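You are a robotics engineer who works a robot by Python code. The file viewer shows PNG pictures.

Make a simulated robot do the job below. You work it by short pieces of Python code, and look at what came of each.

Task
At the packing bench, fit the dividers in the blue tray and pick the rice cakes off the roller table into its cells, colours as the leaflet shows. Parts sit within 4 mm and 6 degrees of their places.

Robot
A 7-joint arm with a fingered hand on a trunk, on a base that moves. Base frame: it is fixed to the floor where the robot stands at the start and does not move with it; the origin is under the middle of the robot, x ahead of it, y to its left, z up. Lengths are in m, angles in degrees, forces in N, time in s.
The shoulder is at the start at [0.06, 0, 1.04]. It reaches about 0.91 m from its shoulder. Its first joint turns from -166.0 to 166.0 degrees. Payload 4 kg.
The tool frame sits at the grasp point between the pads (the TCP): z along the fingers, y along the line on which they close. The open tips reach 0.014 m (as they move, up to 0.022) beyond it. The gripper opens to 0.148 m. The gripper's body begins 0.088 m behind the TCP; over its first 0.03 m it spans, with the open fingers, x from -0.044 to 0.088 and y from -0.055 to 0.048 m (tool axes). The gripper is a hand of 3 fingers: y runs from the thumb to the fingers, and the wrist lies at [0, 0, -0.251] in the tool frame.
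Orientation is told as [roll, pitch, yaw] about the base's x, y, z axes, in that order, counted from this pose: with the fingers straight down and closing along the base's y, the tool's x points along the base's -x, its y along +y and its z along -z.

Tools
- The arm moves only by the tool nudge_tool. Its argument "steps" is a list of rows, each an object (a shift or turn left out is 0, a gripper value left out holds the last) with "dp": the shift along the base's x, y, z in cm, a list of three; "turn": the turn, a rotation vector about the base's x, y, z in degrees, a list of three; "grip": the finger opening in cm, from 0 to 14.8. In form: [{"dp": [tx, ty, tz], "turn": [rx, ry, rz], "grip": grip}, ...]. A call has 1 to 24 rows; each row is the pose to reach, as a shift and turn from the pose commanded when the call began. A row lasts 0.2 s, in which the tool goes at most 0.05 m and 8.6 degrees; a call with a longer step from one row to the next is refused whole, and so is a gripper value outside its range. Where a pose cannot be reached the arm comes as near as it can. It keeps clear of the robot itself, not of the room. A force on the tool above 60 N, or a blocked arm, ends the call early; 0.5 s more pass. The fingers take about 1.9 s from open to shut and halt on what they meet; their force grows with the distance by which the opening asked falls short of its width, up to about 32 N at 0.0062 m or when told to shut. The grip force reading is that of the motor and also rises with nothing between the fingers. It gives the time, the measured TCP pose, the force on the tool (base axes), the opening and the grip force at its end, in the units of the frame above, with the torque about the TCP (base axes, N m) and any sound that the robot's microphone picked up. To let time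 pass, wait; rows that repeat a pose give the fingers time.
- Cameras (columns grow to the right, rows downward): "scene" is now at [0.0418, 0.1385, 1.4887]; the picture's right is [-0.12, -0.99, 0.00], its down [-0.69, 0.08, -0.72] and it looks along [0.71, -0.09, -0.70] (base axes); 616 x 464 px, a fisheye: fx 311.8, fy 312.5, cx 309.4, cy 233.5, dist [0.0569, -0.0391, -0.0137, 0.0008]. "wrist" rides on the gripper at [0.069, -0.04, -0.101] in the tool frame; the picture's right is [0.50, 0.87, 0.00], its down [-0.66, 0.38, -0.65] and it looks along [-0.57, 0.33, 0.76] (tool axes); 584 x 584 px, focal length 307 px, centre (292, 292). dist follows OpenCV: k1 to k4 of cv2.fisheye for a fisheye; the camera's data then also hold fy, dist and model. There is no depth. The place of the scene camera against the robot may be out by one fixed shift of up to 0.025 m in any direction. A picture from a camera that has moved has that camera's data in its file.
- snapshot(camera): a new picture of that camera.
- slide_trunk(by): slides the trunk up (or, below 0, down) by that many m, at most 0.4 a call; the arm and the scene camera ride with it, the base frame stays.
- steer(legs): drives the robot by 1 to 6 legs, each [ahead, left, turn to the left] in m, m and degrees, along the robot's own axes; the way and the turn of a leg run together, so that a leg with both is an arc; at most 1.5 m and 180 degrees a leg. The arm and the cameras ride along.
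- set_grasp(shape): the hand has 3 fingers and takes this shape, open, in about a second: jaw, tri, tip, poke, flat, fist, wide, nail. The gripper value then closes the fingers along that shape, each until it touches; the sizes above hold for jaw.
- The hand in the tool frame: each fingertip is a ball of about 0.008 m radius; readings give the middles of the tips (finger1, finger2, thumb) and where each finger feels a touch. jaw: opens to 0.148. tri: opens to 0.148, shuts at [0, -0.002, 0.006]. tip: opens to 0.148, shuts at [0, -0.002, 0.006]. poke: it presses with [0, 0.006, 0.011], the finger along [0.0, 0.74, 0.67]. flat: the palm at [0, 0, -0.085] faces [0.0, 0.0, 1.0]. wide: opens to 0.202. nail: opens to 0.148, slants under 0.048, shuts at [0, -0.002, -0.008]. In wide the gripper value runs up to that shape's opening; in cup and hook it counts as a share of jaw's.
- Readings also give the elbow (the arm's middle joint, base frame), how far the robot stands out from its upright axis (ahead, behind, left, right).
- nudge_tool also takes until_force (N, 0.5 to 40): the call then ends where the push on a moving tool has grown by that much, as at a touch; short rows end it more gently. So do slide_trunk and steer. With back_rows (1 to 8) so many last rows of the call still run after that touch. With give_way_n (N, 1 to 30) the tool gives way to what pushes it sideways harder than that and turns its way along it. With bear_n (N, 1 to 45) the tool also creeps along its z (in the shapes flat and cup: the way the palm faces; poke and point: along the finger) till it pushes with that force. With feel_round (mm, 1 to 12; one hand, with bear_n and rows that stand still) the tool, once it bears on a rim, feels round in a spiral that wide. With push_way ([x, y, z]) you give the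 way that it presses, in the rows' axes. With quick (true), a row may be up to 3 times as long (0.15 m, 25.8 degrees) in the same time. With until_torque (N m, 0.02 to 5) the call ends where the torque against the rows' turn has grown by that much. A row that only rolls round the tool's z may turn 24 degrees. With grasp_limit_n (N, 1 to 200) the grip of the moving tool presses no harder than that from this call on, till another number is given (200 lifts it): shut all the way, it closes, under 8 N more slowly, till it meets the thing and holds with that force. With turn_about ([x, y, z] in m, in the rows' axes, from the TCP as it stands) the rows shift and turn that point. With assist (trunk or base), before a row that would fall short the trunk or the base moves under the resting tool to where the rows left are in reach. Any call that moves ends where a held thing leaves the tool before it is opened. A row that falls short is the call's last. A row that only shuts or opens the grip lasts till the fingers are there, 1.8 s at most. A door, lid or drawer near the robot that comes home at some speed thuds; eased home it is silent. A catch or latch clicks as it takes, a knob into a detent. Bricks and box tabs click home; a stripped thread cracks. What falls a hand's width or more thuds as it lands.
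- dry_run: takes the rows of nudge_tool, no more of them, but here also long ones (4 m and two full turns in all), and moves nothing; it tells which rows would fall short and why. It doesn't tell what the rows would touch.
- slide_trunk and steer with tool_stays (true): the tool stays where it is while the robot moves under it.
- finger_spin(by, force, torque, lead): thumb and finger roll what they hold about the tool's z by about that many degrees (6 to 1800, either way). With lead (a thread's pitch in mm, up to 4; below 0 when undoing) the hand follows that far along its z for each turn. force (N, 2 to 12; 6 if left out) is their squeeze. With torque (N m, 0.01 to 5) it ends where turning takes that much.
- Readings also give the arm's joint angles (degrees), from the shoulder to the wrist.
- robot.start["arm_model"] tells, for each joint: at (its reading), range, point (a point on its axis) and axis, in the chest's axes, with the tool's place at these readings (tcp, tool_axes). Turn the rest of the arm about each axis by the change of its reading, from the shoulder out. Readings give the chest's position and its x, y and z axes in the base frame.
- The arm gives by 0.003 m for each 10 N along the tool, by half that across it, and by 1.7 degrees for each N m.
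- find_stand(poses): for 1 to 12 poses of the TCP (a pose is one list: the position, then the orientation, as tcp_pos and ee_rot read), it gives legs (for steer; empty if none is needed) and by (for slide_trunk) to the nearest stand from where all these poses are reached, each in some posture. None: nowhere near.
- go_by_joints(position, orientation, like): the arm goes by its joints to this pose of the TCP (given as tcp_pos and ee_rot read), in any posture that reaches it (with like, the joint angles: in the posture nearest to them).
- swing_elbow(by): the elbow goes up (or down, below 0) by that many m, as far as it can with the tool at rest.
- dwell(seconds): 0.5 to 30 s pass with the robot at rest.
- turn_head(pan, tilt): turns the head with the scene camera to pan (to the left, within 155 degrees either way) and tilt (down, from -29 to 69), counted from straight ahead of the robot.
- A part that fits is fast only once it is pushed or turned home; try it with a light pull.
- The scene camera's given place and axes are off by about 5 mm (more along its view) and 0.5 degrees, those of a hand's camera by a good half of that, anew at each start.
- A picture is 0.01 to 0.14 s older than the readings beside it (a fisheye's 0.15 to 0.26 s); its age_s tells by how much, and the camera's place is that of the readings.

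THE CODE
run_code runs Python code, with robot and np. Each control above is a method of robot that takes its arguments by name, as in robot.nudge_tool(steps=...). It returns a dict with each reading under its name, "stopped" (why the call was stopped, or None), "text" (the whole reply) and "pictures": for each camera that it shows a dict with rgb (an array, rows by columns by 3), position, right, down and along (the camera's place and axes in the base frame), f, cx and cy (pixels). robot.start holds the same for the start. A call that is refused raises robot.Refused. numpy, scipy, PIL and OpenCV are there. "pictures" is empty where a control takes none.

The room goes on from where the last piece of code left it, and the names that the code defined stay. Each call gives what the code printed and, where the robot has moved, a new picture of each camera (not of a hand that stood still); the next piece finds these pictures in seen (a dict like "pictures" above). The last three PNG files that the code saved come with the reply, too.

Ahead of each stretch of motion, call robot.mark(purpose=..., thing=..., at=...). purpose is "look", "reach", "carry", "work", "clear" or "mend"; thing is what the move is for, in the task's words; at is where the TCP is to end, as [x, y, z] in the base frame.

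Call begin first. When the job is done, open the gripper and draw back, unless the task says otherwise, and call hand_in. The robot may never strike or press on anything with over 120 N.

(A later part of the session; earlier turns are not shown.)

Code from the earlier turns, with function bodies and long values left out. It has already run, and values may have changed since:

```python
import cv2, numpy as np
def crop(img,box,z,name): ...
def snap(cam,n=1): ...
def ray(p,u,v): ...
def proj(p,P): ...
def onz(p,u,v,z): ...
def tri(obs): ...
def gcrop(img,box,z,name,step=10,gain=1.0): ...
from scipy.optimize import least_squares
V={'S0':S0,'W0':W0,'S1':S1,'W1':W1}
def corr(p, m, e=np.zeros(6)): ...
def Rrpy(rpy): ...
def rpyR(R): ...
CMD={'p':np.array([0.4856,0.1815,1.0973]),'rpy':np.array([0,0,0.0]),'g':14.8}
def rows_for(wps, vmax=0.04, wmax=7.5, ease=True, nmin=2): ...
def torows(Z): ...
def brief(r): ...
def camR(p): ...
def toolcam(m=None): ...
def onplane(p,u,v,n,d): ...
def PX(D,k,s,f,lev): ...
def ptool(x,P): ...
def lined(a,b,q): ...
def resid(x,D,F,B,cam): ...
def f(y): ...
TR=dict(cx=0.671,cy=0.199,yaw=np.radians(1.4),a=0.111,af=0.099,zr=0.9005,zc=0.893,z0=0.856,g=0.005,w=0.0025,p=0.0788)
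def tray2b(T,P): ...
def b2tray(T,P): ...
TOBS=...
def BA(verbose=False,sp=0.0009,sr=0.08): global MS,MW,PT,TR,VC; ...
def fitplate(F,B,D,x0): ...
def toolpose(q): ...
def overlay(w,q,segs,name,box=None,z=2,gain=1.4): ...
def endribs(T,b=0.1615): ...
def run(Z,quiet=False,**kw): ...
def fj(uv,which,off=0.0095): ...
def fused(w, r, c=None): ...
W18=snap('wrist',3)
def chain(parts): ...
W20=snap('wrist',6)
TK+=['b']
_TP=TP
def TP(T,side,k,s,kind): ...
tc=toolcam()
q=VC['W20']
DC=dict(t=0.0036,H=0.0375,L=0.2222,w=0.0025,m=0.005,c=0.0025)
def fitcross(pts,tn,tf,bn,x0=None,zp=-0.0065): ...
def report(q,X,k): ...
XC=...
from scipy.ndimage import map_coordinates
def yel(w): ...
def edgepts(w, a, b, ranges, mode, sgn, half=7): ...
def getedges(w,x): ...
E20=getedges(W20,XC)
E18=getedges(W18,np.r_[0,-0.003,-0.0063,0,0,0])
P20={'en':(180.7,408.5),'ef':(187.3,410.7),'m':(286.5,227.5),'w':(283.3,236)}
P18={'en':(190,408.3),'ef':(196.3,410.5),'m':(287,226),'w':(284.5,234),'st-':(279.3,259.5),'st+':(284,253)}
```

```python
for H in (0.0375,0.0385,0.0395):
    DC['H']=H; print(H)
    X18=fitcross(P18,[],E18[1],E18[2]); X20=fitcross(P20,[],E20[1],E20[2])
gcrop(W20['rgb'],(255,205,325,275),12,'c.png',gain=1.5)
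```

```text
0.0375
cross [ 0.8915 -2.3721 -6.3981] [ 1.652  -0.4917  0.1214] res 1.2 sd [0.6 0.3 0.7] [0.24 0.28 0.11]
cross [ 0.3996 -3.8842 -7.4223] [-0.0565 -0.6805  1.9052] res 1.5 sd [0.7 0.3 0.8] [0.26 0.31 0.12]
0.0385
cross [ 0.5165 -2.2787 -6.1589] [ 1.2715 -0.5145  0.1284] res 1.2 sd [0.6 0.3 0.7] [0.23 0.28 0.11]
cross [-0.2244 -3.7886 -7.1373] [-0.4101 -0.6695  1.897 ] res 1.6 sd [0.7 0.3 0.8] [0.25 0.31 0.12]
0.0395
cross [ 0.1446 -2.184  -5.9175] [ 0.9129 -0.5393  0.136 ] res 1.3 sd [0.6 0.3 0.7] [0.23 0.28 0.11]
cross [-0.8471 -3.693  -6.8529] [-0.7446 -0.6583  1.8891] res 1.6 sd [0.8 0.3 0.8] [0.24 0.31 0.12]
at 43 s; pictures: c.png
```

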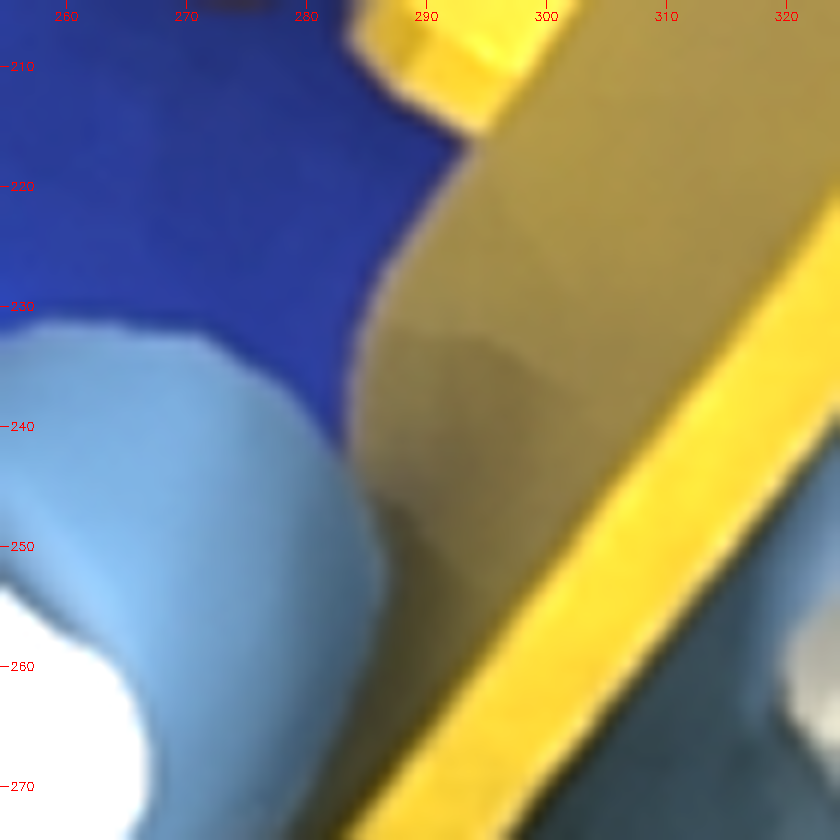

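```python
DC['H']=0.0385
XC=fitcross(P20,[],E20[1],E20[2]); XC[4]+=np.radians(0.5)
report(VC['W20'],XC,-1)
```

```text
cross [-0.2244 -3.7886 -7.1373] [-0.4101 -0.6695  1.897 ] res 1.6 sd [0.7 0.3 0.8] [0.25 0.31 0.12]
tool [0.6694 0.1235 0.9587] [ 0.288  -0.1814  2.859 ]
[ 0.111  0.    -0.038] [-0.1115  0.0051  0.9267]
[ 0.     0.    -0.038] [-0.0004  0.0034  0.9273]
[-0.111  0.    -0.038] [0.1107 0.0018 0.928 ]
[0 0 0] [-0.0006  0.003   0.9658]
at 43 s; pictures: none, as the robot has not moved
```

```python
o=[0,0,3.65]
Z=[np.r_[0.6691,0.1200,0.954,[0,0,3.3],0]]+[np.r_[0.6692,0.1187,z,o,0] for z in np.linspace(0.949,0.908,9)]
r=run(Z,until_force=3)
W21=snap('wrist',4); V['W21']=W21
gcrop(W21['rgb'],(150,200,400,430),5,'a.png',gain=1.5)
```

```text
time_s: 45.1
tcp_pos: [0.6693, 0.1188, 0.9259]
ee_rot: [0.0, 0.0, 3.6]
force: [0.5, -0.3, 0.2]
torque: [0.02, 0.02, -0.02]
width: 0.0052
grip_force: 15.5
fingertips: [[0.007, 0.0041, 0.0038], [-0.0057, 0.0033, 0.0053], [-0.0005, -0.011, 0.0068]]
touch: [[0.0054, 0.0001, 0.0061], [-0.0041, -0.0008, 0.0065], [0.0, -0.0057, 0.0059]]
joint angles: [-2.0, 34.1, -39.6, 93.4, 24.1, 61.1, -138.3]
stopped in row 8: the force on the tool changed by as much as was asked; the commanded pose now lies on the row's line, as far along as the tool got
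CMD {'p': array([0.6692, 0.1187, 0.9259]), 'rpy': array([0.  , 0.  , 3.65]), 'g': 0.0}
at 45 s; pictures: scene, wrist, a.png
```

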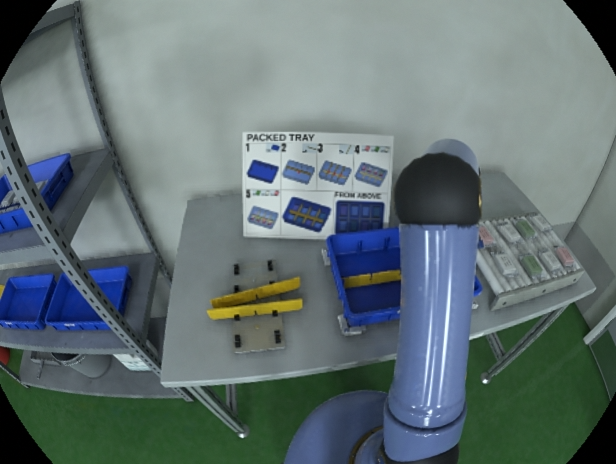

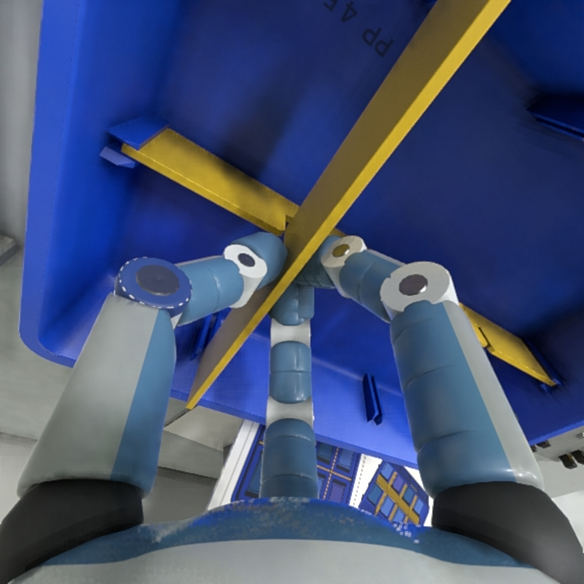

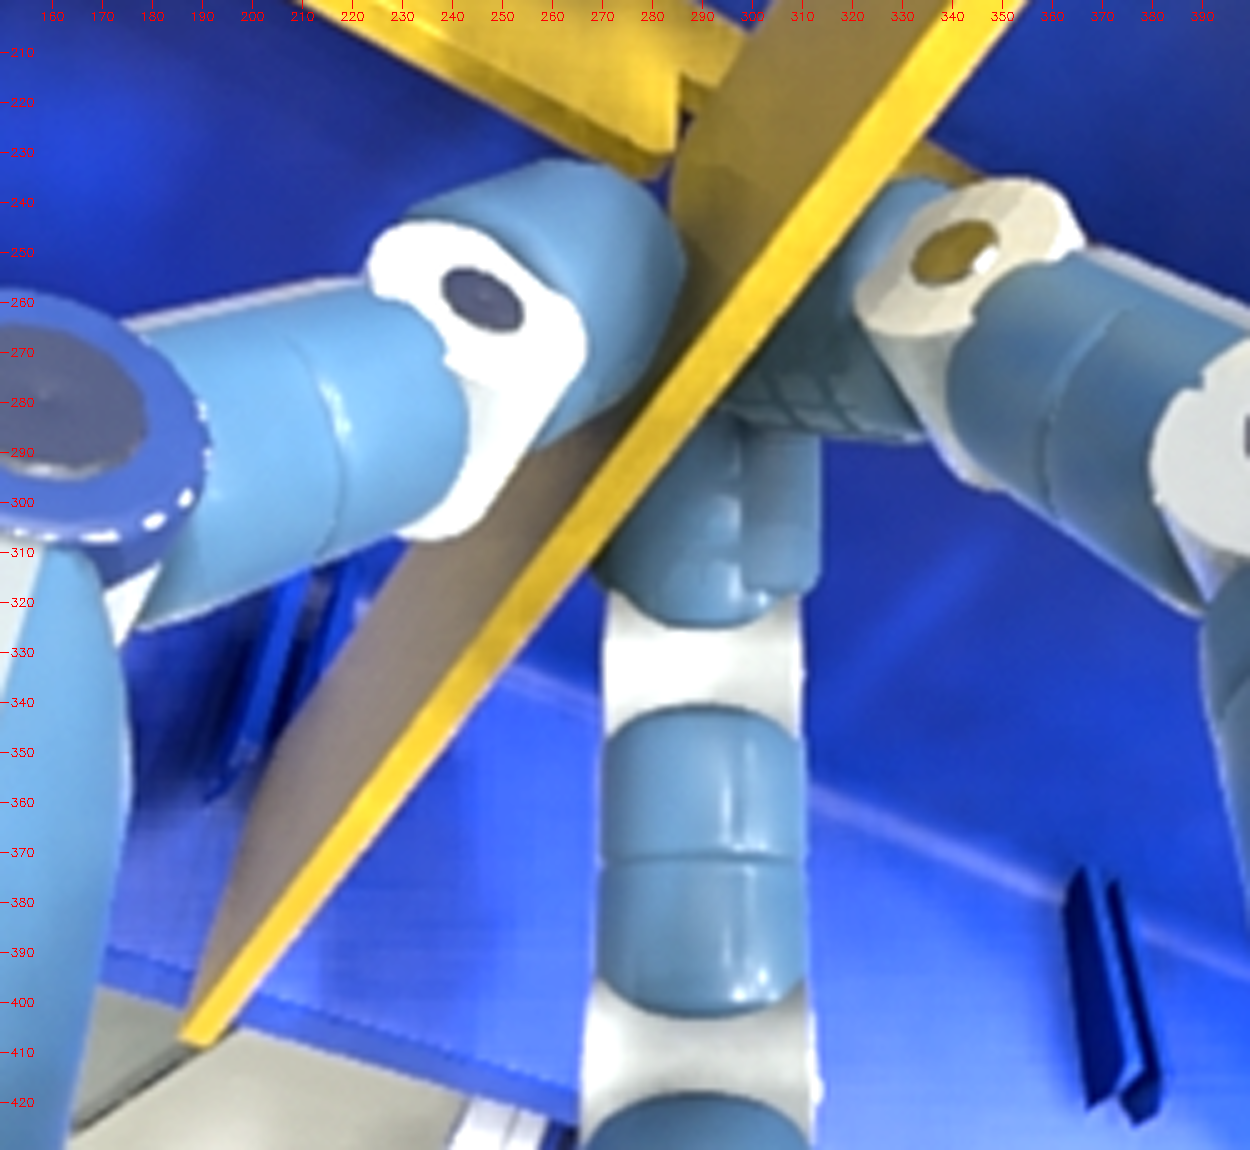

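```python
gcrop(W21['rgb'],(170,330,260,420),10,'a.png',gain=1.5)
gcrop(W21['rgb'],(90,105,190,185),10,'b.png',gain=1.5)
E21=getedges(W21,XC+np.r_[0,0,0,0,0,np.radians(-0.9)])
XC=fitcross({'en':(185.3,406.7),'ef':(191.7,409),'m':(287,227),'w':(283.7,235.5)},[],E21[1],E21[2]); XC[4]+=np.radians(0.5)
TOBS['W21']=[((1,1,-1,'wa'),(367.5,421.5)),((1,1,1,'wa'),(377.3,424.7)),((1,-1,-1,'wa'),(190,360.3)),((-2,0,-1,'wa'),(106.5,130.5)),((-2,0,1,'wa'),(99,154.5))]
BA(); tc=toolcam(); report(VC['W21'],XC,-1)
```

```text
sil 50 0.07 | sil 39 0.06 | lum 38 0.09 | 
cross [-0.477  -3.4618 -6.8371] [0.4052 0.184  0.8989] res 1.2 sd [0.7 0.3 0.7] [0.23 0.29 0.11]
MS [-11.2082  -1.0141  -3.1246] [0.0207 0.0467 0.4413] MW [0.723  0.3261 0.3933] [ 0.2213  0.148  -0.4472] sd [0.3202 1.494  1.6275] [0.0639 0.0876 0.0953]
{'cx': 0.6679, 'cy': 0.196, 'yaw': 1.8043, 'a': 0.1149, 'af': 0.1032, 'zr': 0.8981, 'zc': 0.8943, 'z0': 0.8549, 'g': 0.0054, 'w': 0.0025, 'p': 0.0793, 'zf': 0.8981, 'ax': 0.1078, 'b': 0.1627}
{'cx': 0.0006, 'cy': 0.0005, 'yaw': 0.116, 'a': 0.0007, 'af': 0.0007, 'zr': 0.0022, 'zc': 0.0022, 'z0': 0.0023, 'g': 0.0001, 'w': 0.0001, 'p': 0.0005, 'zf': 0.0022, 'ax': 0.0007, 'b': 0.0011}
S0 [-0.2  0.1  0.1] [0.01 0.   0.01] [0.3, 1.4, 0.2]
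W0 [ 0.4 -0.5  0.2] [-0.01 -0.04 -0.1 ] [0.6, 0.6]
S1 [ 0.2  0.  -0.1] [-0.   -0.   -0.01] [0.1, 0.2, 0.1]
W1 [-0.5 -0.2 -0.2] [-0.    0.01 -0.  ] [0.3, 0.1, 0.4]
W2 [ 1.  -0.1  0.2] [-0.02 -0.    0.13] []
W3 [ 0.  -0.3  0.2] [-0.01 -0.    0.  ] []
W5 [ 0.4  0.4 -0.1] [ 0.01 -0.01  0.  ] []
W7 [-0.3 -0.5  0.1] [-0.01  0.01 -0.  ] []
W12 [-0.1  0.9 -0.1] [ 0.04 -0.02  0.  ] [0.4, 0.4, 0.4, 0.7, 0.6, 0.1, 0.3, 0.9, 0.6, 0.6, 0.3, 0.7, 0.3, 0.4, 0.3, 0.5, 0.3, 0.3, 0.1, 0.8, 0.2, 0.7, 0.8, 0.4, 1.1, 1.3, 0.2, 0.7, 0.8, 0.1, 0.5]
W13 [ 0.  -0.2 -0.7] [-0.02  0.02  0.08] [1.0, 0.4, 0.7, 0.2, 1.4, 0.5, 0.6, 0.3, 0.2, 0.7, 0.8, 0.1, 0.2, 0.6, 0.5, 0.2, 0.6, 1.7, 0.0, 0.1, 0.6]
W14 [-0.5 -0.3  0.2] [ 0.    0.01 -0.03] [0.6, 0.5, 0.3, 0.4, 0.6]
W20 [-0.6  1.1 -0.5] [ 0.02  0.05 -0.02] [1.0, 2.8, 0.8, 0.5, 0.1, 0.6, 1.0, 0.5, 0.6, 0.5, 0.3, 0.3, 0.4, 0.7, 0.3, 0.6, 0.2, 0.8]
W21 [ 0.3 -0.2  0.7] [-0.01 -0.01  0.  ] [0.1, 0.5, 1.0, 1.5, 1.1]
tool [0.6698 0.1195 0.9257] [-0.04   -0.1142  3.5829]
[ 0.111  0.    -0.038] [-0.1114 -0.0027  0.8952]
[ 0.     0.    -0.038] [-0.0003 -0.001   0.8941]
[-0.111  0.    -0.038] [0.1108 0.0007 0.893 ]
[0 0 0] [ 0.0001 -0.0007  0.9326]
at 45 s; pictures: a.png, b.png
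```

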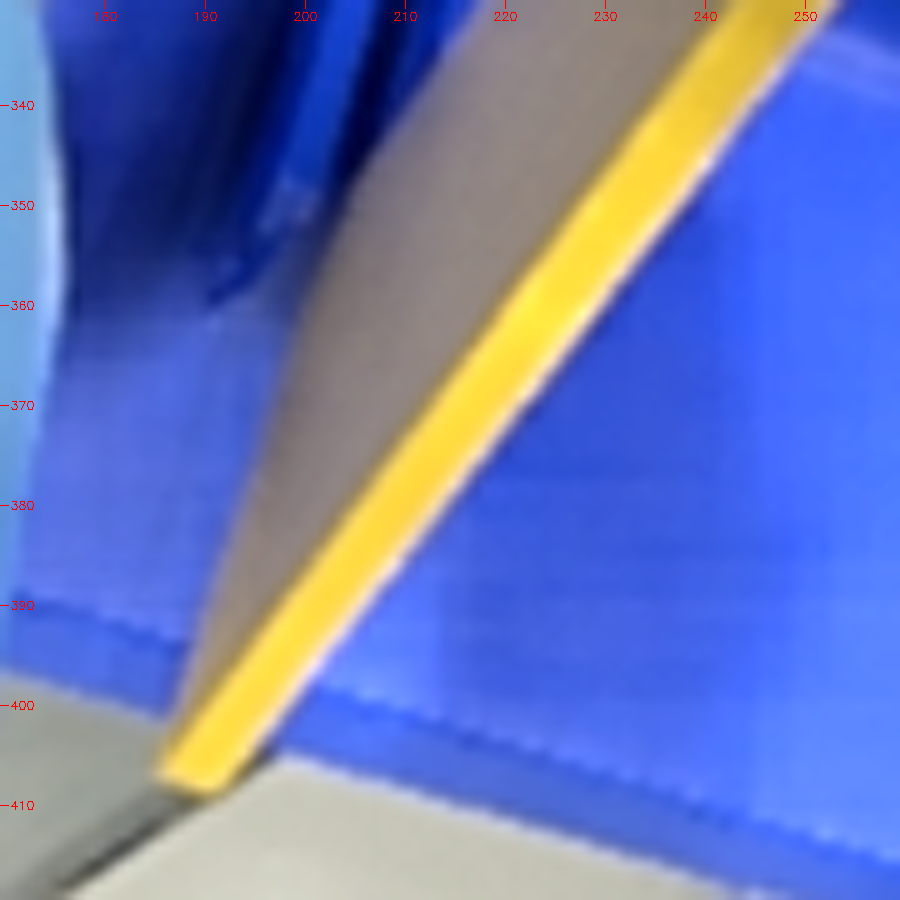

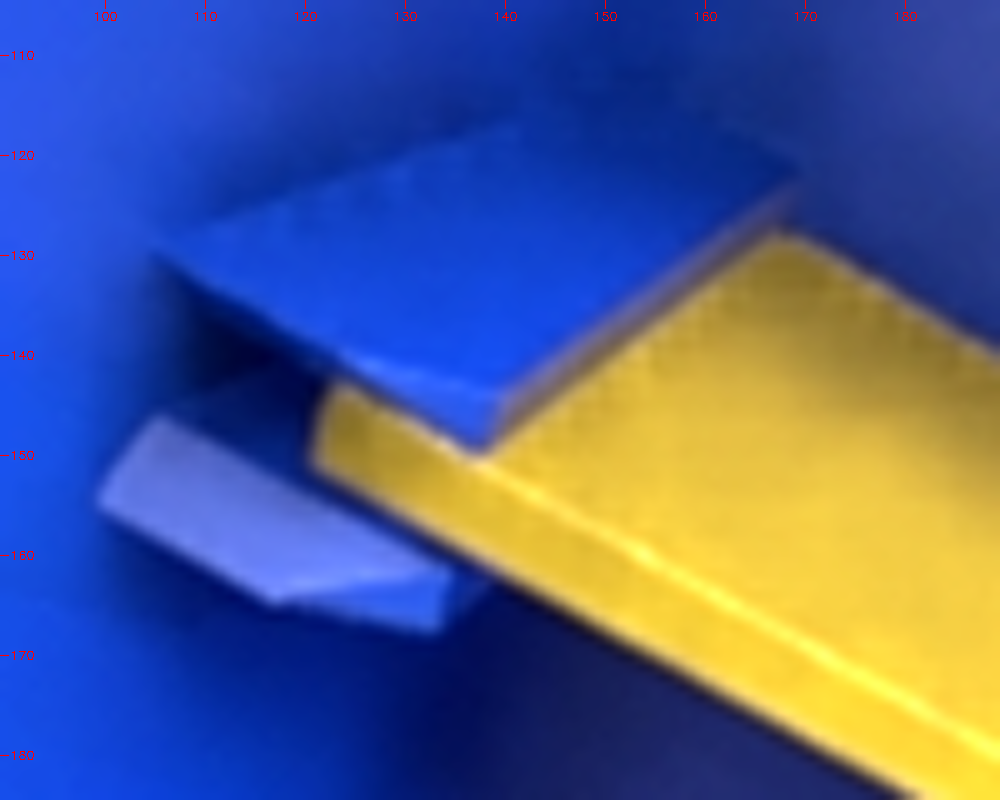

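```python
o=[0,0,2.8]
Z=[np.r_[0.6692,0.1199,0.9262,o,0]]+[np.r_[0.6692,0.1199,z,o,0] for z in np.linspace(0.924,0.908,5)]
r=run(Z,until_force=4)
W22=snap('wrist',4); V['W22']=W22
gcrop(W22['rgb'],(150,200,400,460),4,'a.png',gain=1.5)
```

```text
time_s: 47.1
tcp_pos: [0.6685, 0.1202, 0.9082]
ee_rot: [-0.1, -0.2, 2.8]
force: [-1.4, 0.9, 0.6]
torque: [-0.01, -0.1, -0.03]
width: 0.0047
grip_force: 16.2
fingertips: [[0.007, 0.0041, 0.0038], [-0.0057, 0.0033, 0.0053], [0.0001, -0.0095, 0.0065]]
touch: [[0.0045, -0.0004, 0.0047], [-0.0042, -0.0008, 0.0068], [0.0002, -0.0061, 0.0061]]
joint angles: [-1.5, 35.2, -38.7, 94.9, 25.0, 58.6, -138.1]
stopped in row 6: the force on the tool changed by as much as was asked; the commanded pose now lies on the row's line, as far along as the tool got
CMD {'p': array([0.6692, 0.1199, 0.9082]), 'rpy': array([0. , 0. , 2.8]), 'g': 0.0}
at 47 s; pictures: scene, wrist, a.png
```

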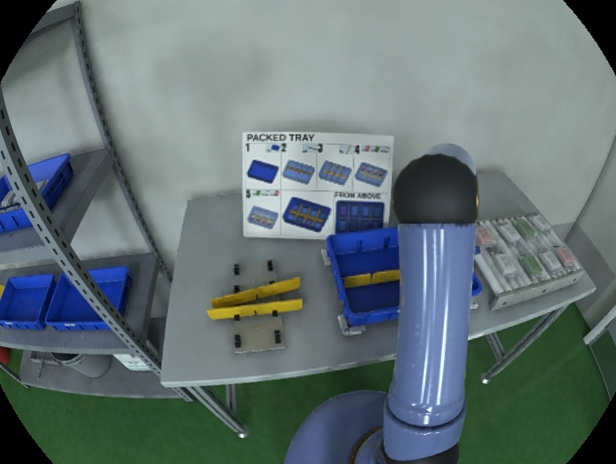

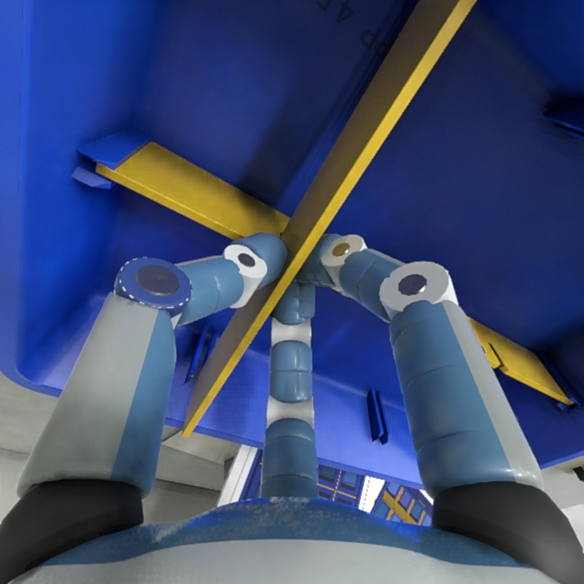

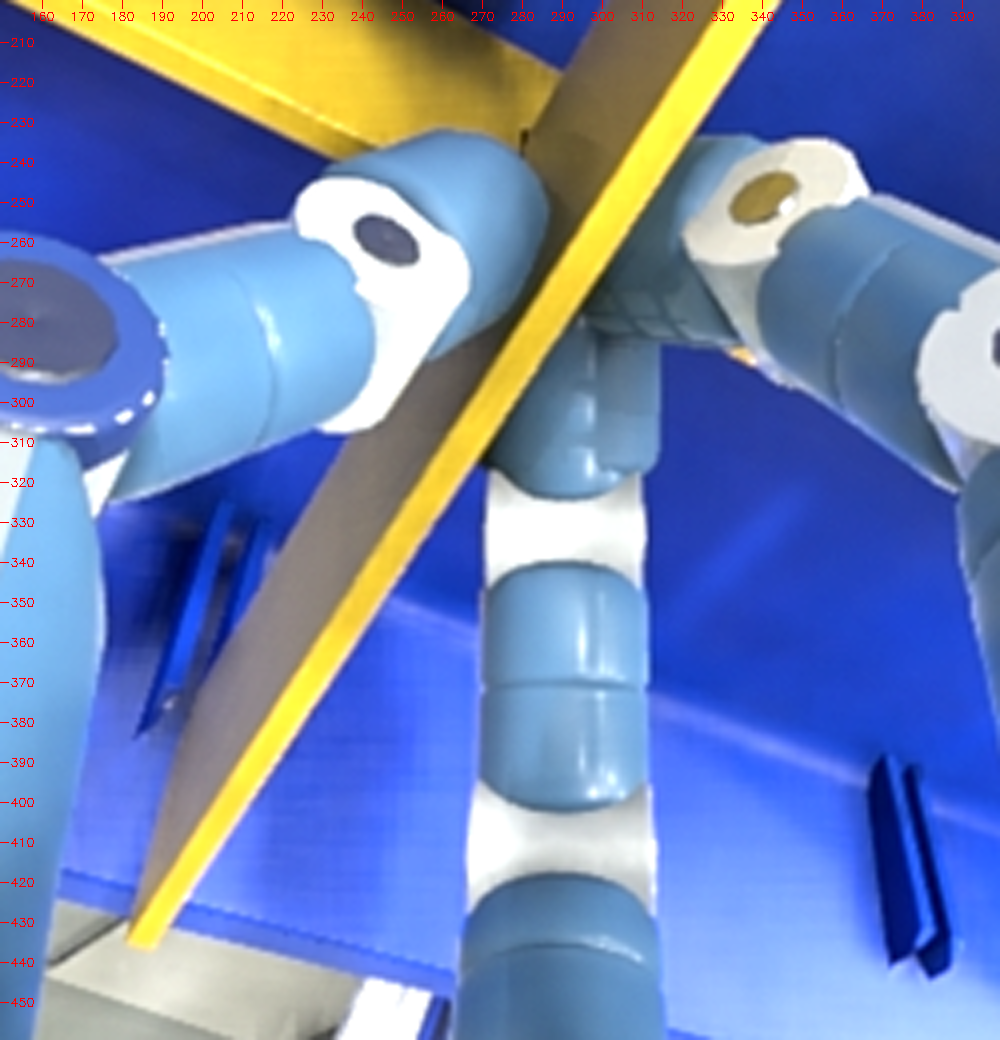

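```python
gcrop(W22['rgb'],(165,345,255,445),10,'a.png',gain=1.5)
gcrop(W22['rgb'],(255,195,325,265),12,'b.png',gain=1.5)
gcrop(W22['rgb'],(60,115,170,205),9,'c.png',gain=1.5)
def lineedges(w,tfab,bnab,rt=[(6,228),(325,420)],rb=[(6,205),(315,360)]):
    tf=edgepts(w,*np.array(tfab,float),rt,'sil',1,6); bn=edgepts(w,*np.array(bnab,float),rb,'sil',-1,6); print(); return [],tf,bn
E22=lineedges(W22,[(477,0),(189,436)],[(419,0),(206,360)])
XC=fitcross({'en':(181,435),'ef':(187.7,437)},*E22,x0=XC); XC[4]+=np.radians(0.5)
report(fused(W22,r),XC,-1)
```

```text
sil 53 0.1 | sil 29 0.28 | 
cross [ 6.1682 -3.9185 -7.4309] [ 0.2939 -9.7999  0.5395] res 0.9 sd [4.6 0.9 1.9] [0.5  0.38 0.14]
tool [0.6689 0.1199 0.9087] [ 0.0026 -0.2789  2.8005]
[ 0.111  0.    -0.038] [-0.1107 -0.0018  0.8597]
[ 0.     0.    -0.038] [-0.0011 -0.0009  0.8782]
[-0.111  0.    -0.038] [ 0.1084 -0.      0.8966]
[0 0 0] [-0.0075 -0.0008  0.9161]
at 47 s; pictures: a.png, b.png, c.png
```

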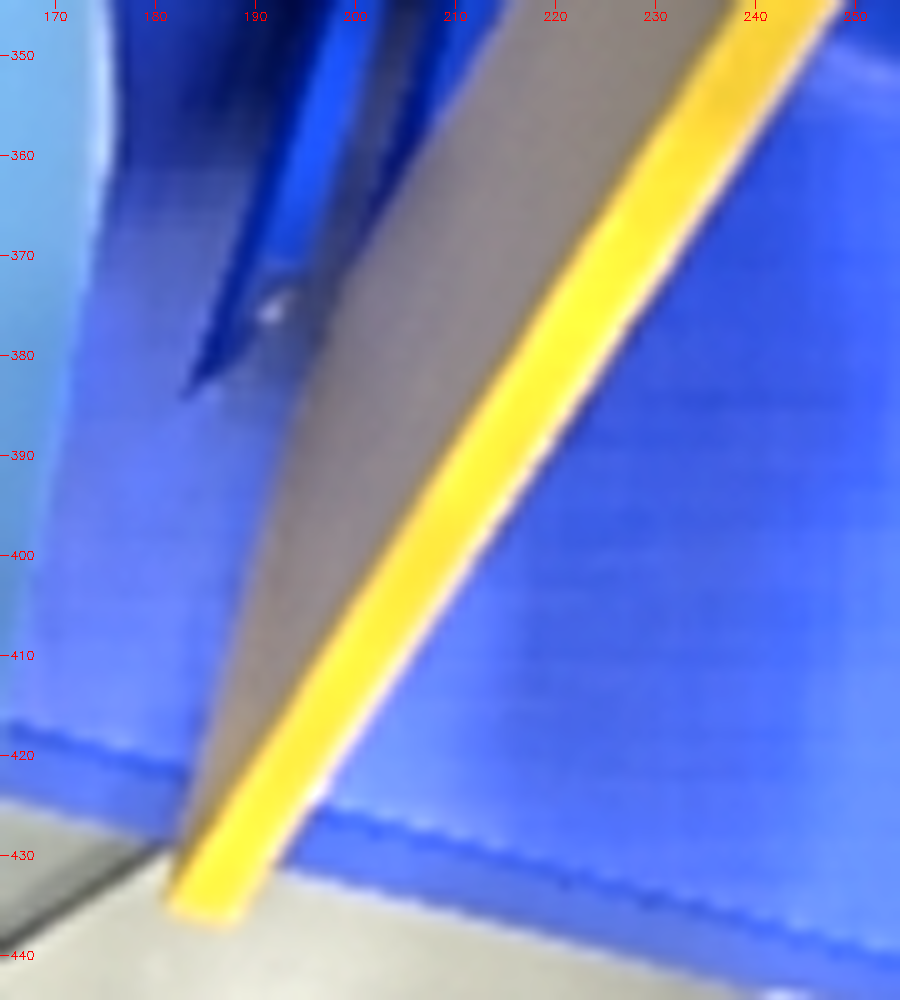

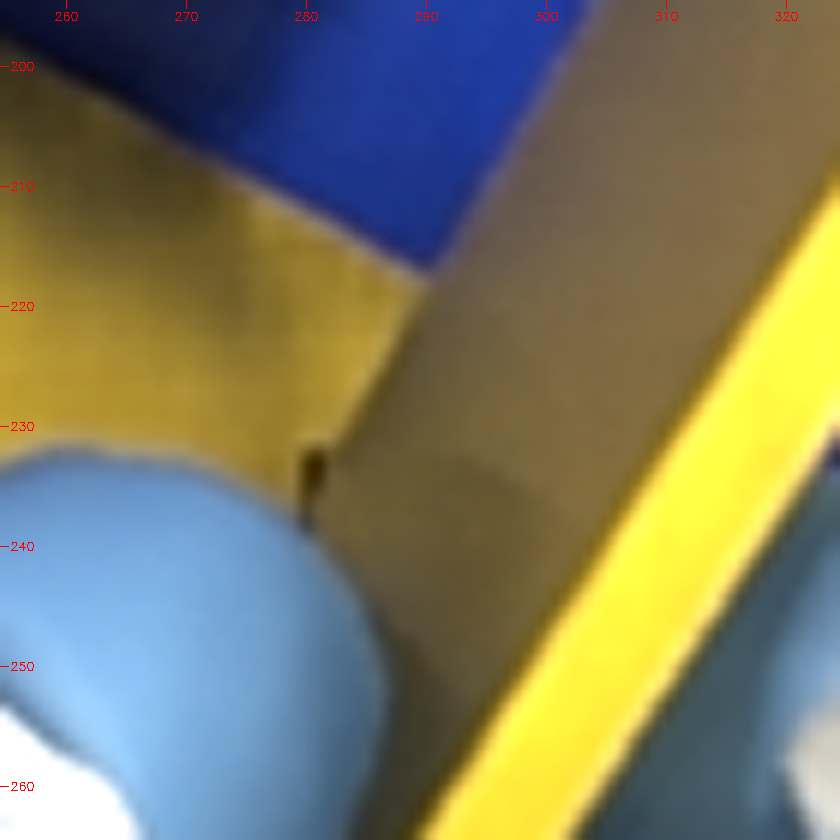

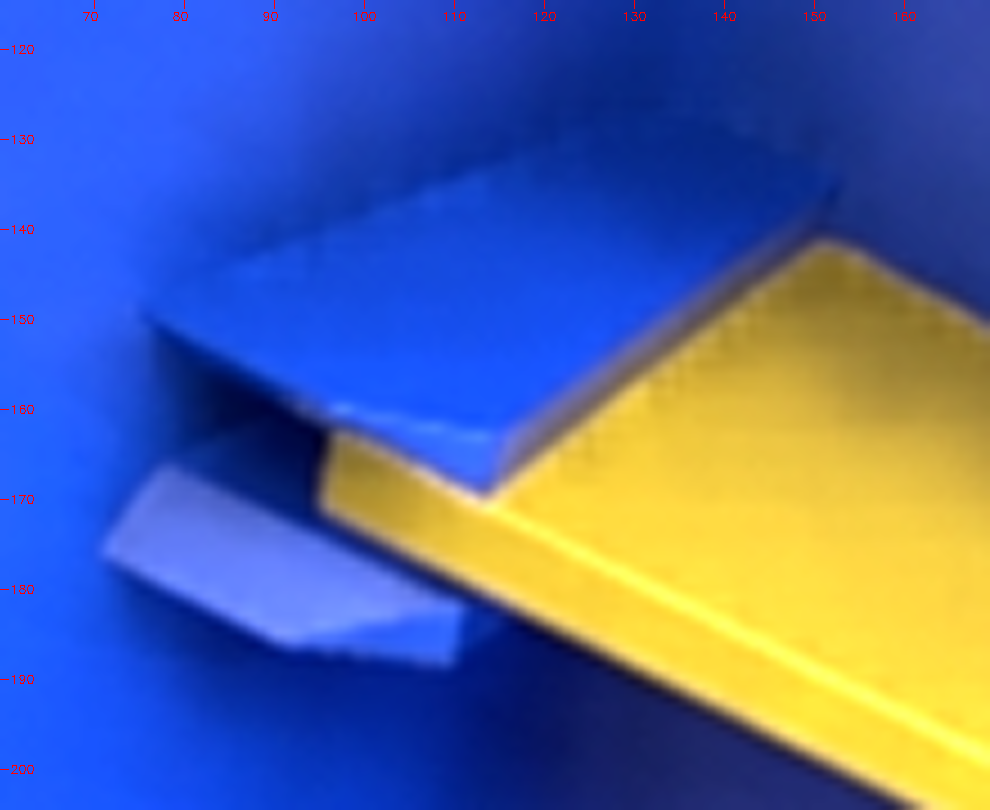

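```python
robot.mark(purpose='mend',thing='cross divider',at=[0.670,0.119,0.909])
Z=[np.r_[0.6692,0.1190,0.9092,[0,0,2.2],0],np.r_[0.6694,0.1190,0.9092,[0,2,2.2],0],np.r_[0.6697,0.1190,0.909,[0,5.5,2.2],0],np.r_[0.670,0.1190,0.9088,[0,9,2.2],0]]
r=run(Z)
W23=snap('wrist',4)
gcrop(W23['rgb'],(150,200,400,460),4,'a.png',gain=1.5)
```

```text
time_s: 48.3
tcp_pos: [0.6687, 0.1185, 0.9106]
ee_rot: [-0.4, 9.0, 1.9]
force: [-1.6, -0.3, 0.7]
torque: [0.0, -0.07, -0.04]
width: 0.0047
grip_force: 15.8
fingertips: [[0.0066, 0.0047, 0.0043], [-0.0037, 0.0038, 0.0041], [0.0001, -0.0095, 0.0065]]
touch: [-, -, [-0.0002, -0.0049, 0.0051]]
joint angles: [-1.5, 41.4, -39.4, 85.4, 20.9, 69.6, -132.7]
CMD {'p': array([0.67  , 0.119 , 0.9088]), 'rpy': array([0. , 9. , 2.2]), 'g': 0.0}
at 48 s; pictures: scene, wrist, a.png
```

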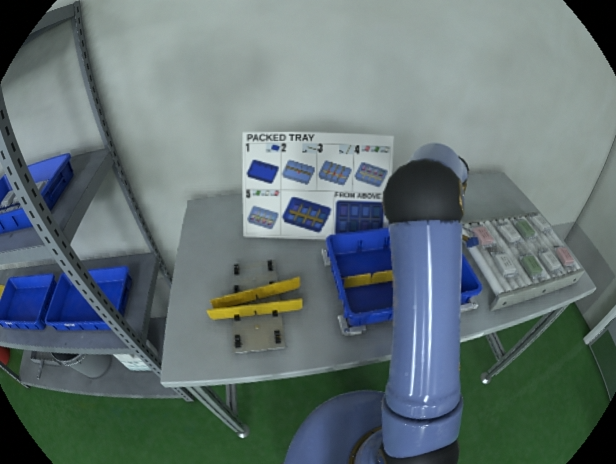

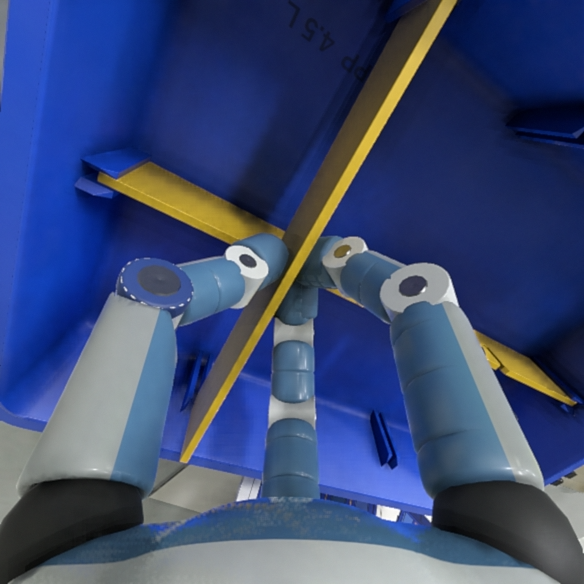

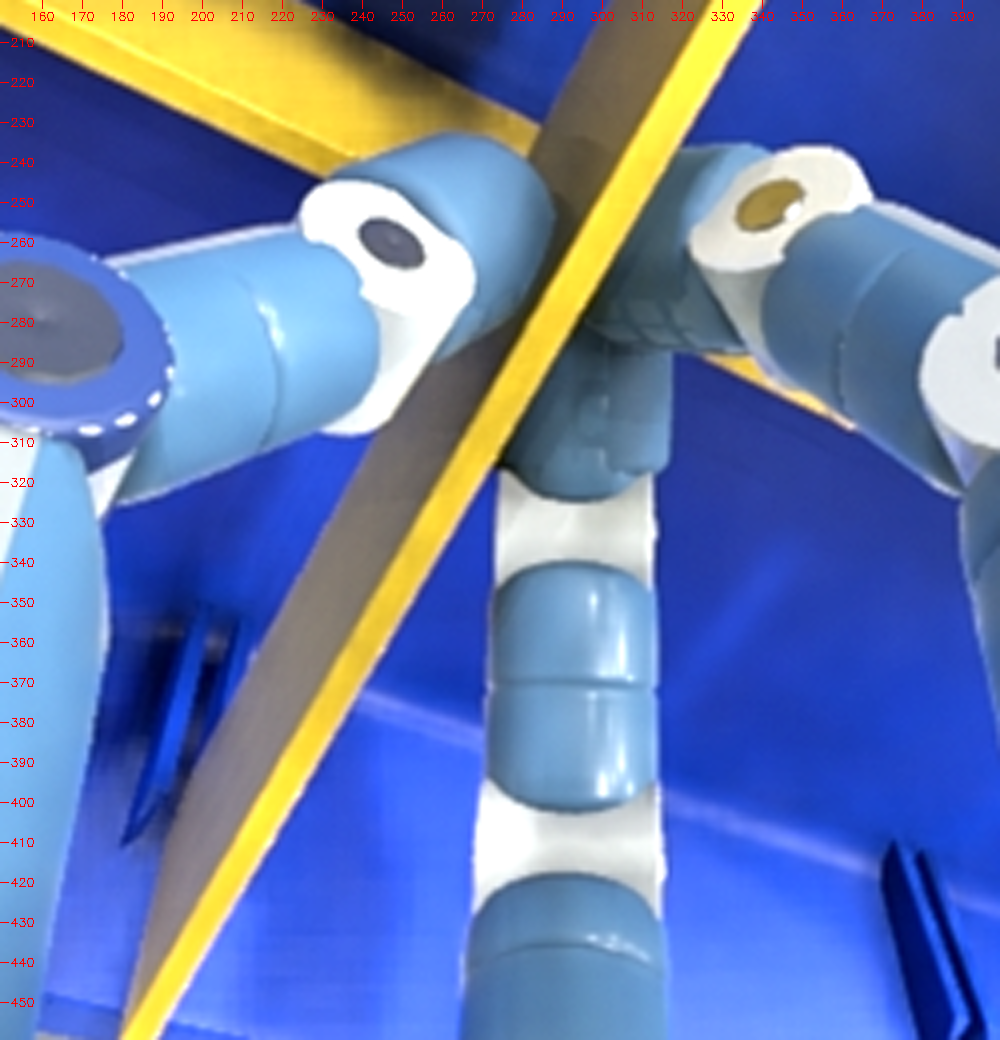

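```python
W23=snap('wrist',10); V['W23']=W23
gcrop(W23['rgb'],(165,365,245,470),10,'a.png',gain=1.7)
gcrop(W23['rgb'],(360,0,470,80),10,'b.png',gain=2.2)
E23=lineedges(W23,[(458,0),(187.5,463)],[(403,14),(200,385)],rt=[(6,228),(325,450)],rb=[(25,225),(315,385)])
XC=fitcross({'en':(179,461),'ef':(187.5,463.5)},*E23,x0=XC+np.r_[0,0,0,0,-0.15,0]); XC[4]+=np.radians(0.5)
q=fused(W23,r); report(q,XC,-1)
def ribs(T,side,k):
    return [[TP(T,side,k,s_,kk) for kk in seq] for s_ in (1,-1) for seq in (('wa','fa','co','bo'),('fa','ci','bi'))]
overlay(W23,q,ribs(TR,1,-1),'c.png',(165,365,245,470),10,1.7)
```

```text
sil 58 0.05 | sil 33 0.27 | 
cross [ 8.8892 -3.7803 -7.9564] [ -0.8698 -17.3251  -0.2321] res 1.5 sd [5.2 1.1 1.8] [0.55 0.39 0.14]
tool [0.6694 0.1189 0.9096] [-0.3167  9.0341  1.8842]
[ 0.111  0.    -0.038] [-0.1133 -0.0017  0.8656]
[ 0.     0.    -0.038] [-0.0032 -0.0012  0.8807]
[-0.111  0.    -0.038] [ 0.1068 -0.0007  0.8958]
[0 0 0] [-0.0084 -0.0016  0.9188]
at 48 s; pictures: a.png, b.png, c.png
```

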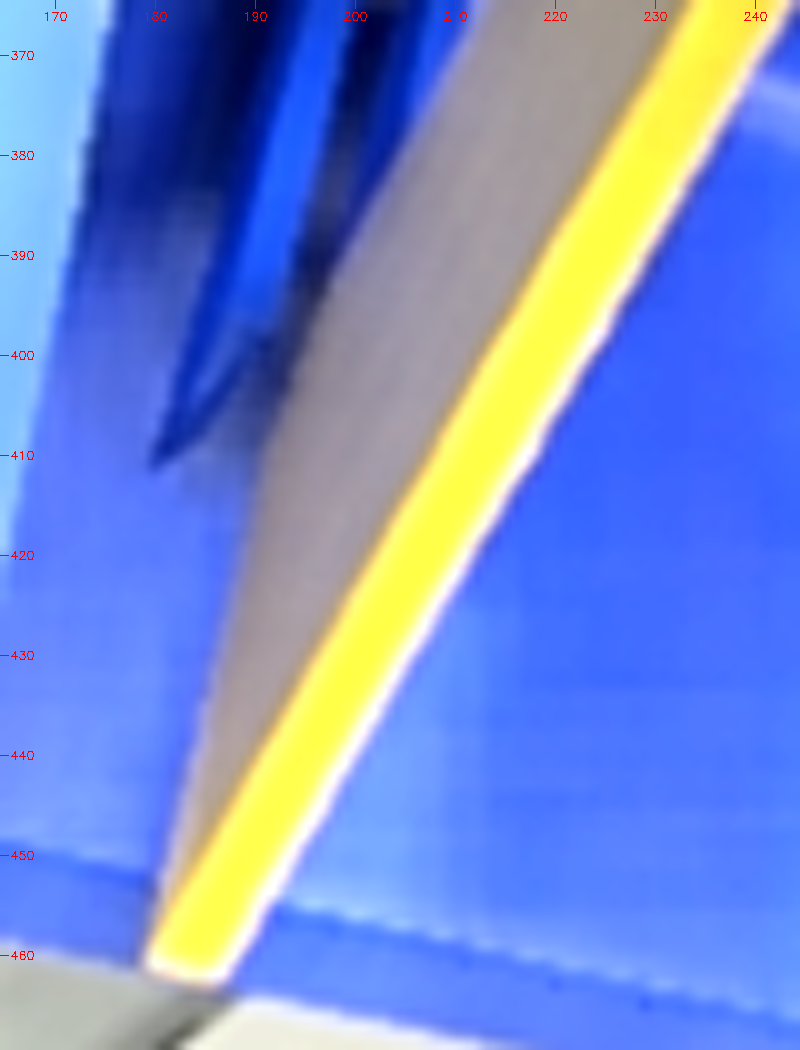

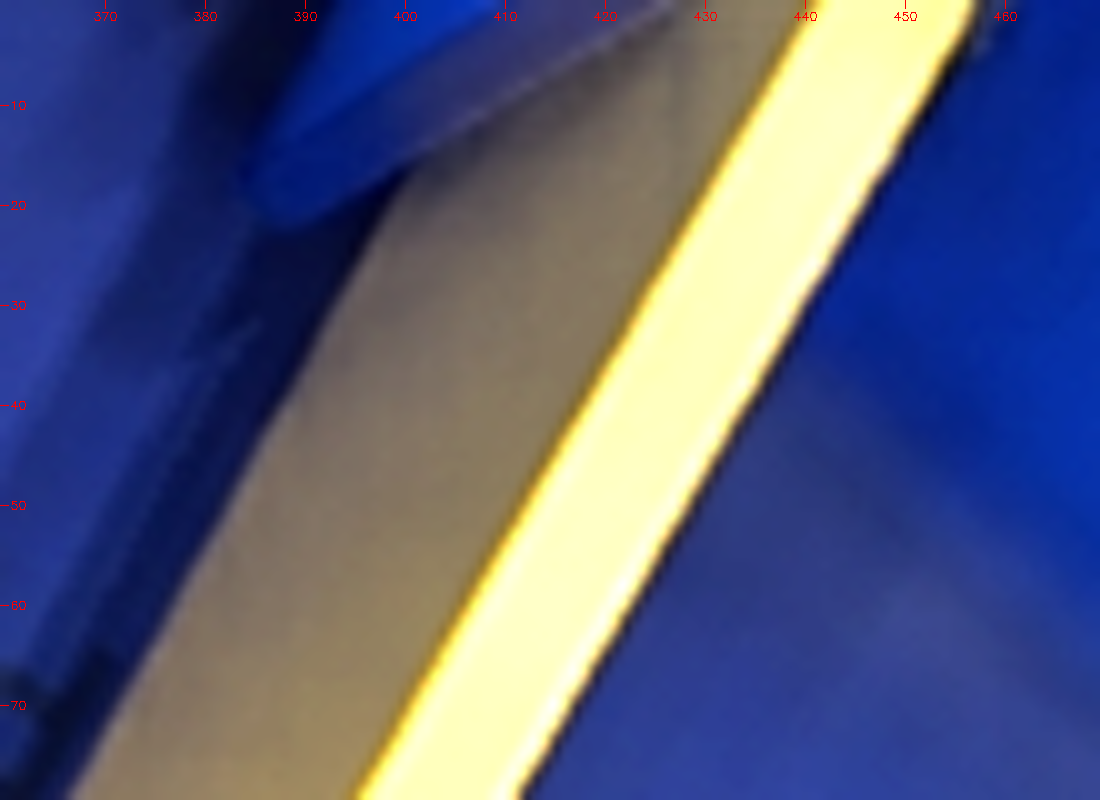

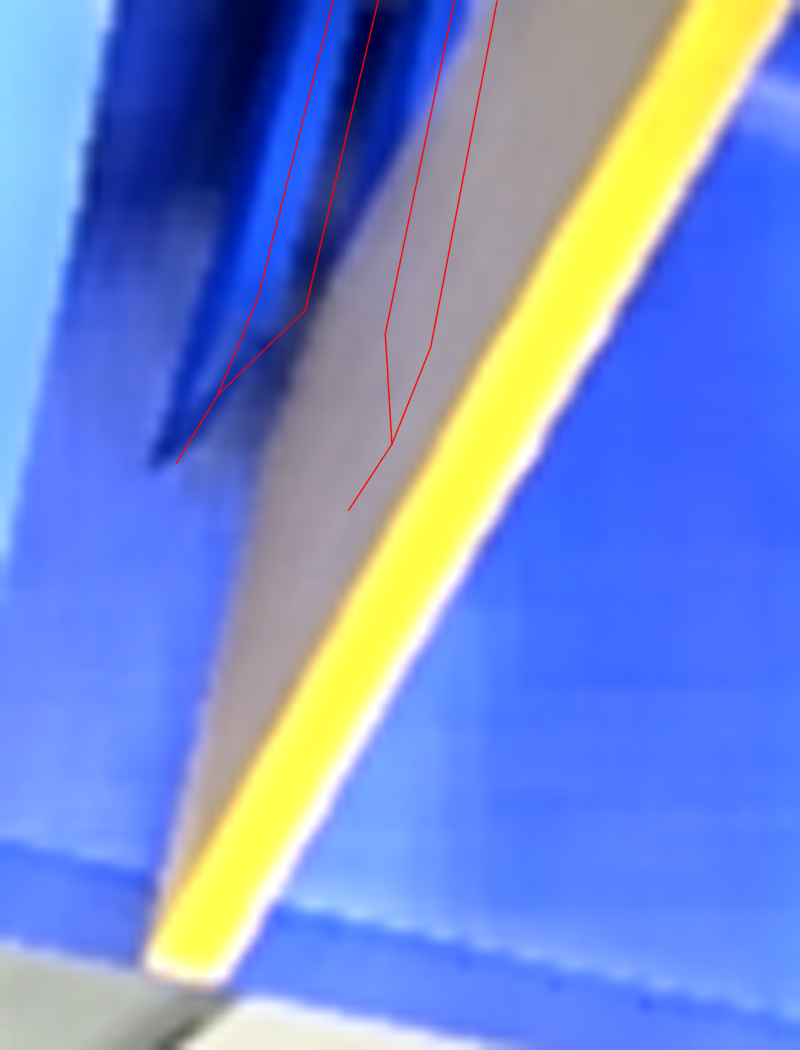

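```python
Z=[np.r_[0.6685,0.1187,0.9088,[0,9,1.6],0],np.r_[0.668,0.1183,0.9085,[0,9,0.8],0]]
r=run(Z)
W24=snap('wrist',4)
gcrop(W24['rgb'],(150,200,400,480),4,'a.png',gain=1.5)
```

```text
time_s: 49.0
tcp_pos: [0.668, 0.1184, 0.9099]
ee_rot: [-0.1, 8.9, 0.8]
force: [1.1, -1.0, 0.5]
torque: [0.0, -0.05, -0.01]
width: 0.0047
grip_force: 16.2
fingertips: [[0.0056, 0.0042, 0.0042], [-0.0039, 0.0045, 0.0034], [0.0001, -0.0095, 0.0065]]
touch: [-, -, [-0.0004, -0.0052, 0.0051]]
joint angles: [-1.3, 41.2, -39.4, 85.6, 21.3, 69.6, -132.2]
CMD {'p': array([0.668 , 0.1183, 0.9085]), 'rpy': array([0. , 9. , 0.8]), 'g': 0.0}
at 49 s; pictures: scene, wrist, a.png
```

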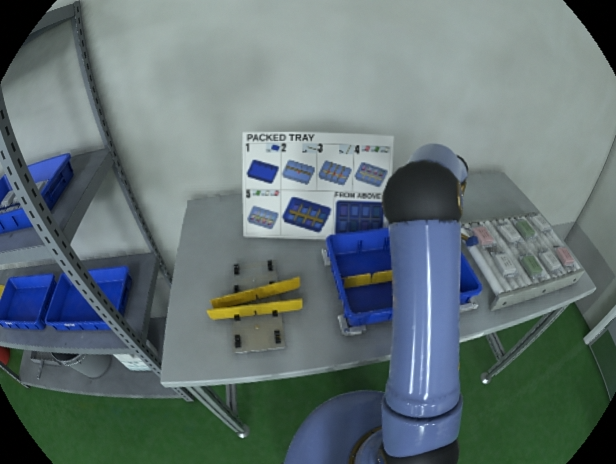

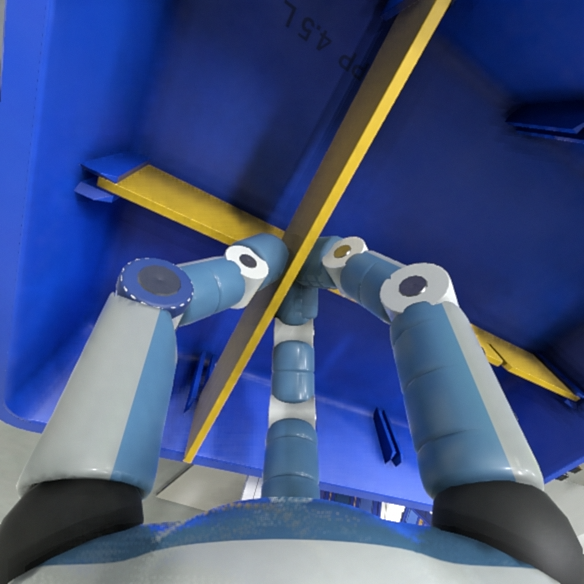

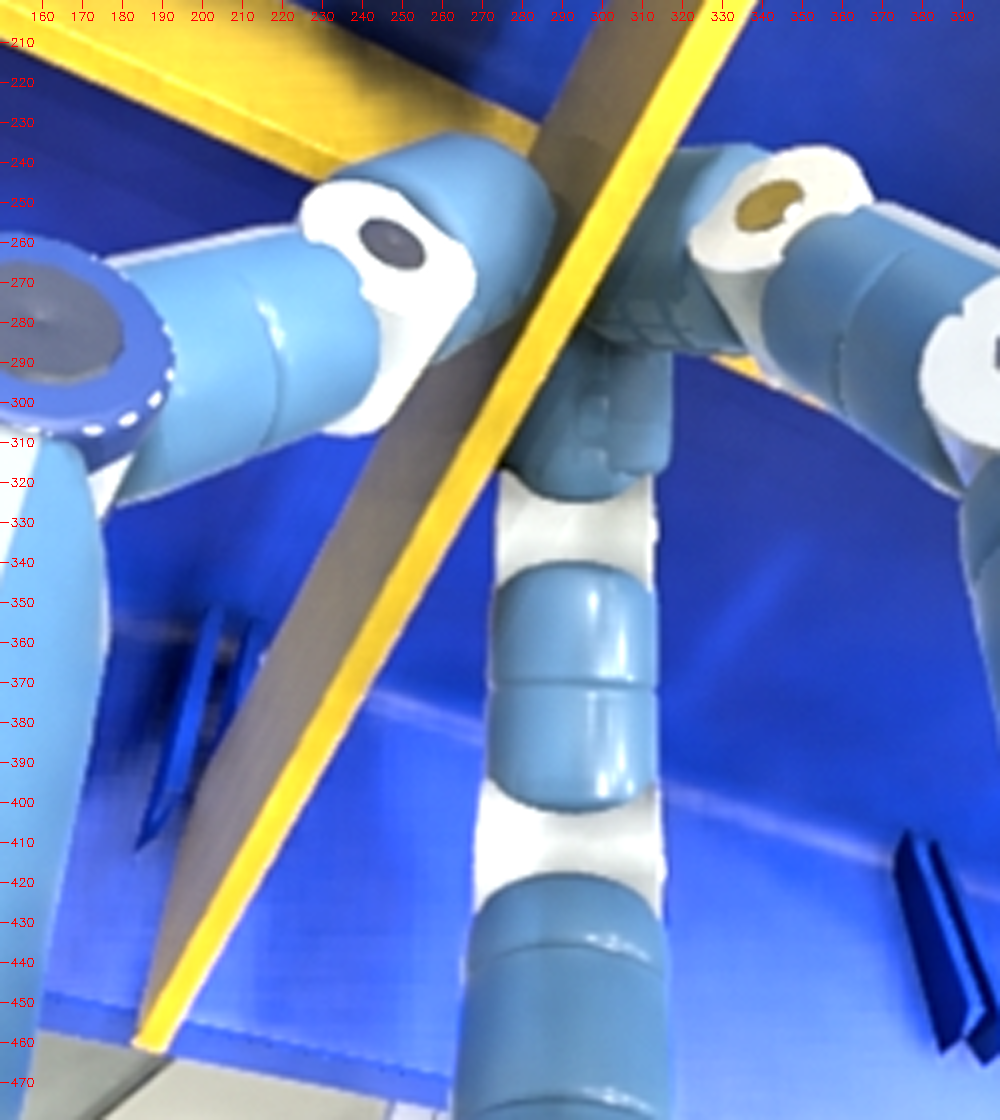

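```python
robot.mark(purpose='clear',thing='cross divider',at=[0.668,0.118,0.909])
r=run([np.r_[CMD['p'],CMD['rpy'],2.4]])
W25=snap('wrist',6)
gcrop(W25['rgb'],(150,200,400,480),4,'a.png',gain=1.5)
```

```text
time_s: 50.5
tcp_pos: [0.6675, 0.1182, 0.9087]
ee_rot: [-0.2, 8.9, 0.7]
force: [0.1, 0.3, 0.5]
mean force: [-0.04, 0.45, 1.43]
torque: [-0.01, 0.01, 0.0]
width: 0.0298
grip_force: 0.1
fingertips: [[0.0156, 0.0102, 0.0061], [-0.017, 0.0098, 0.0065], [-0.0001, -0.0241, 0.0048]]
touch: [-, -, [-0.005, -0.0258, 0.0138]]
joint angles: [-1.3, 41.4, -39.4, 85.6, 21.3, 69.5, -132.0]
CMD {'p': array([0.668 , 0.1183, 0.9085]), 'rpy': array([0. , 9. , 0.8]), 'g': 2.4}
at 51 s; pictures: scene, wrist, a.png
```

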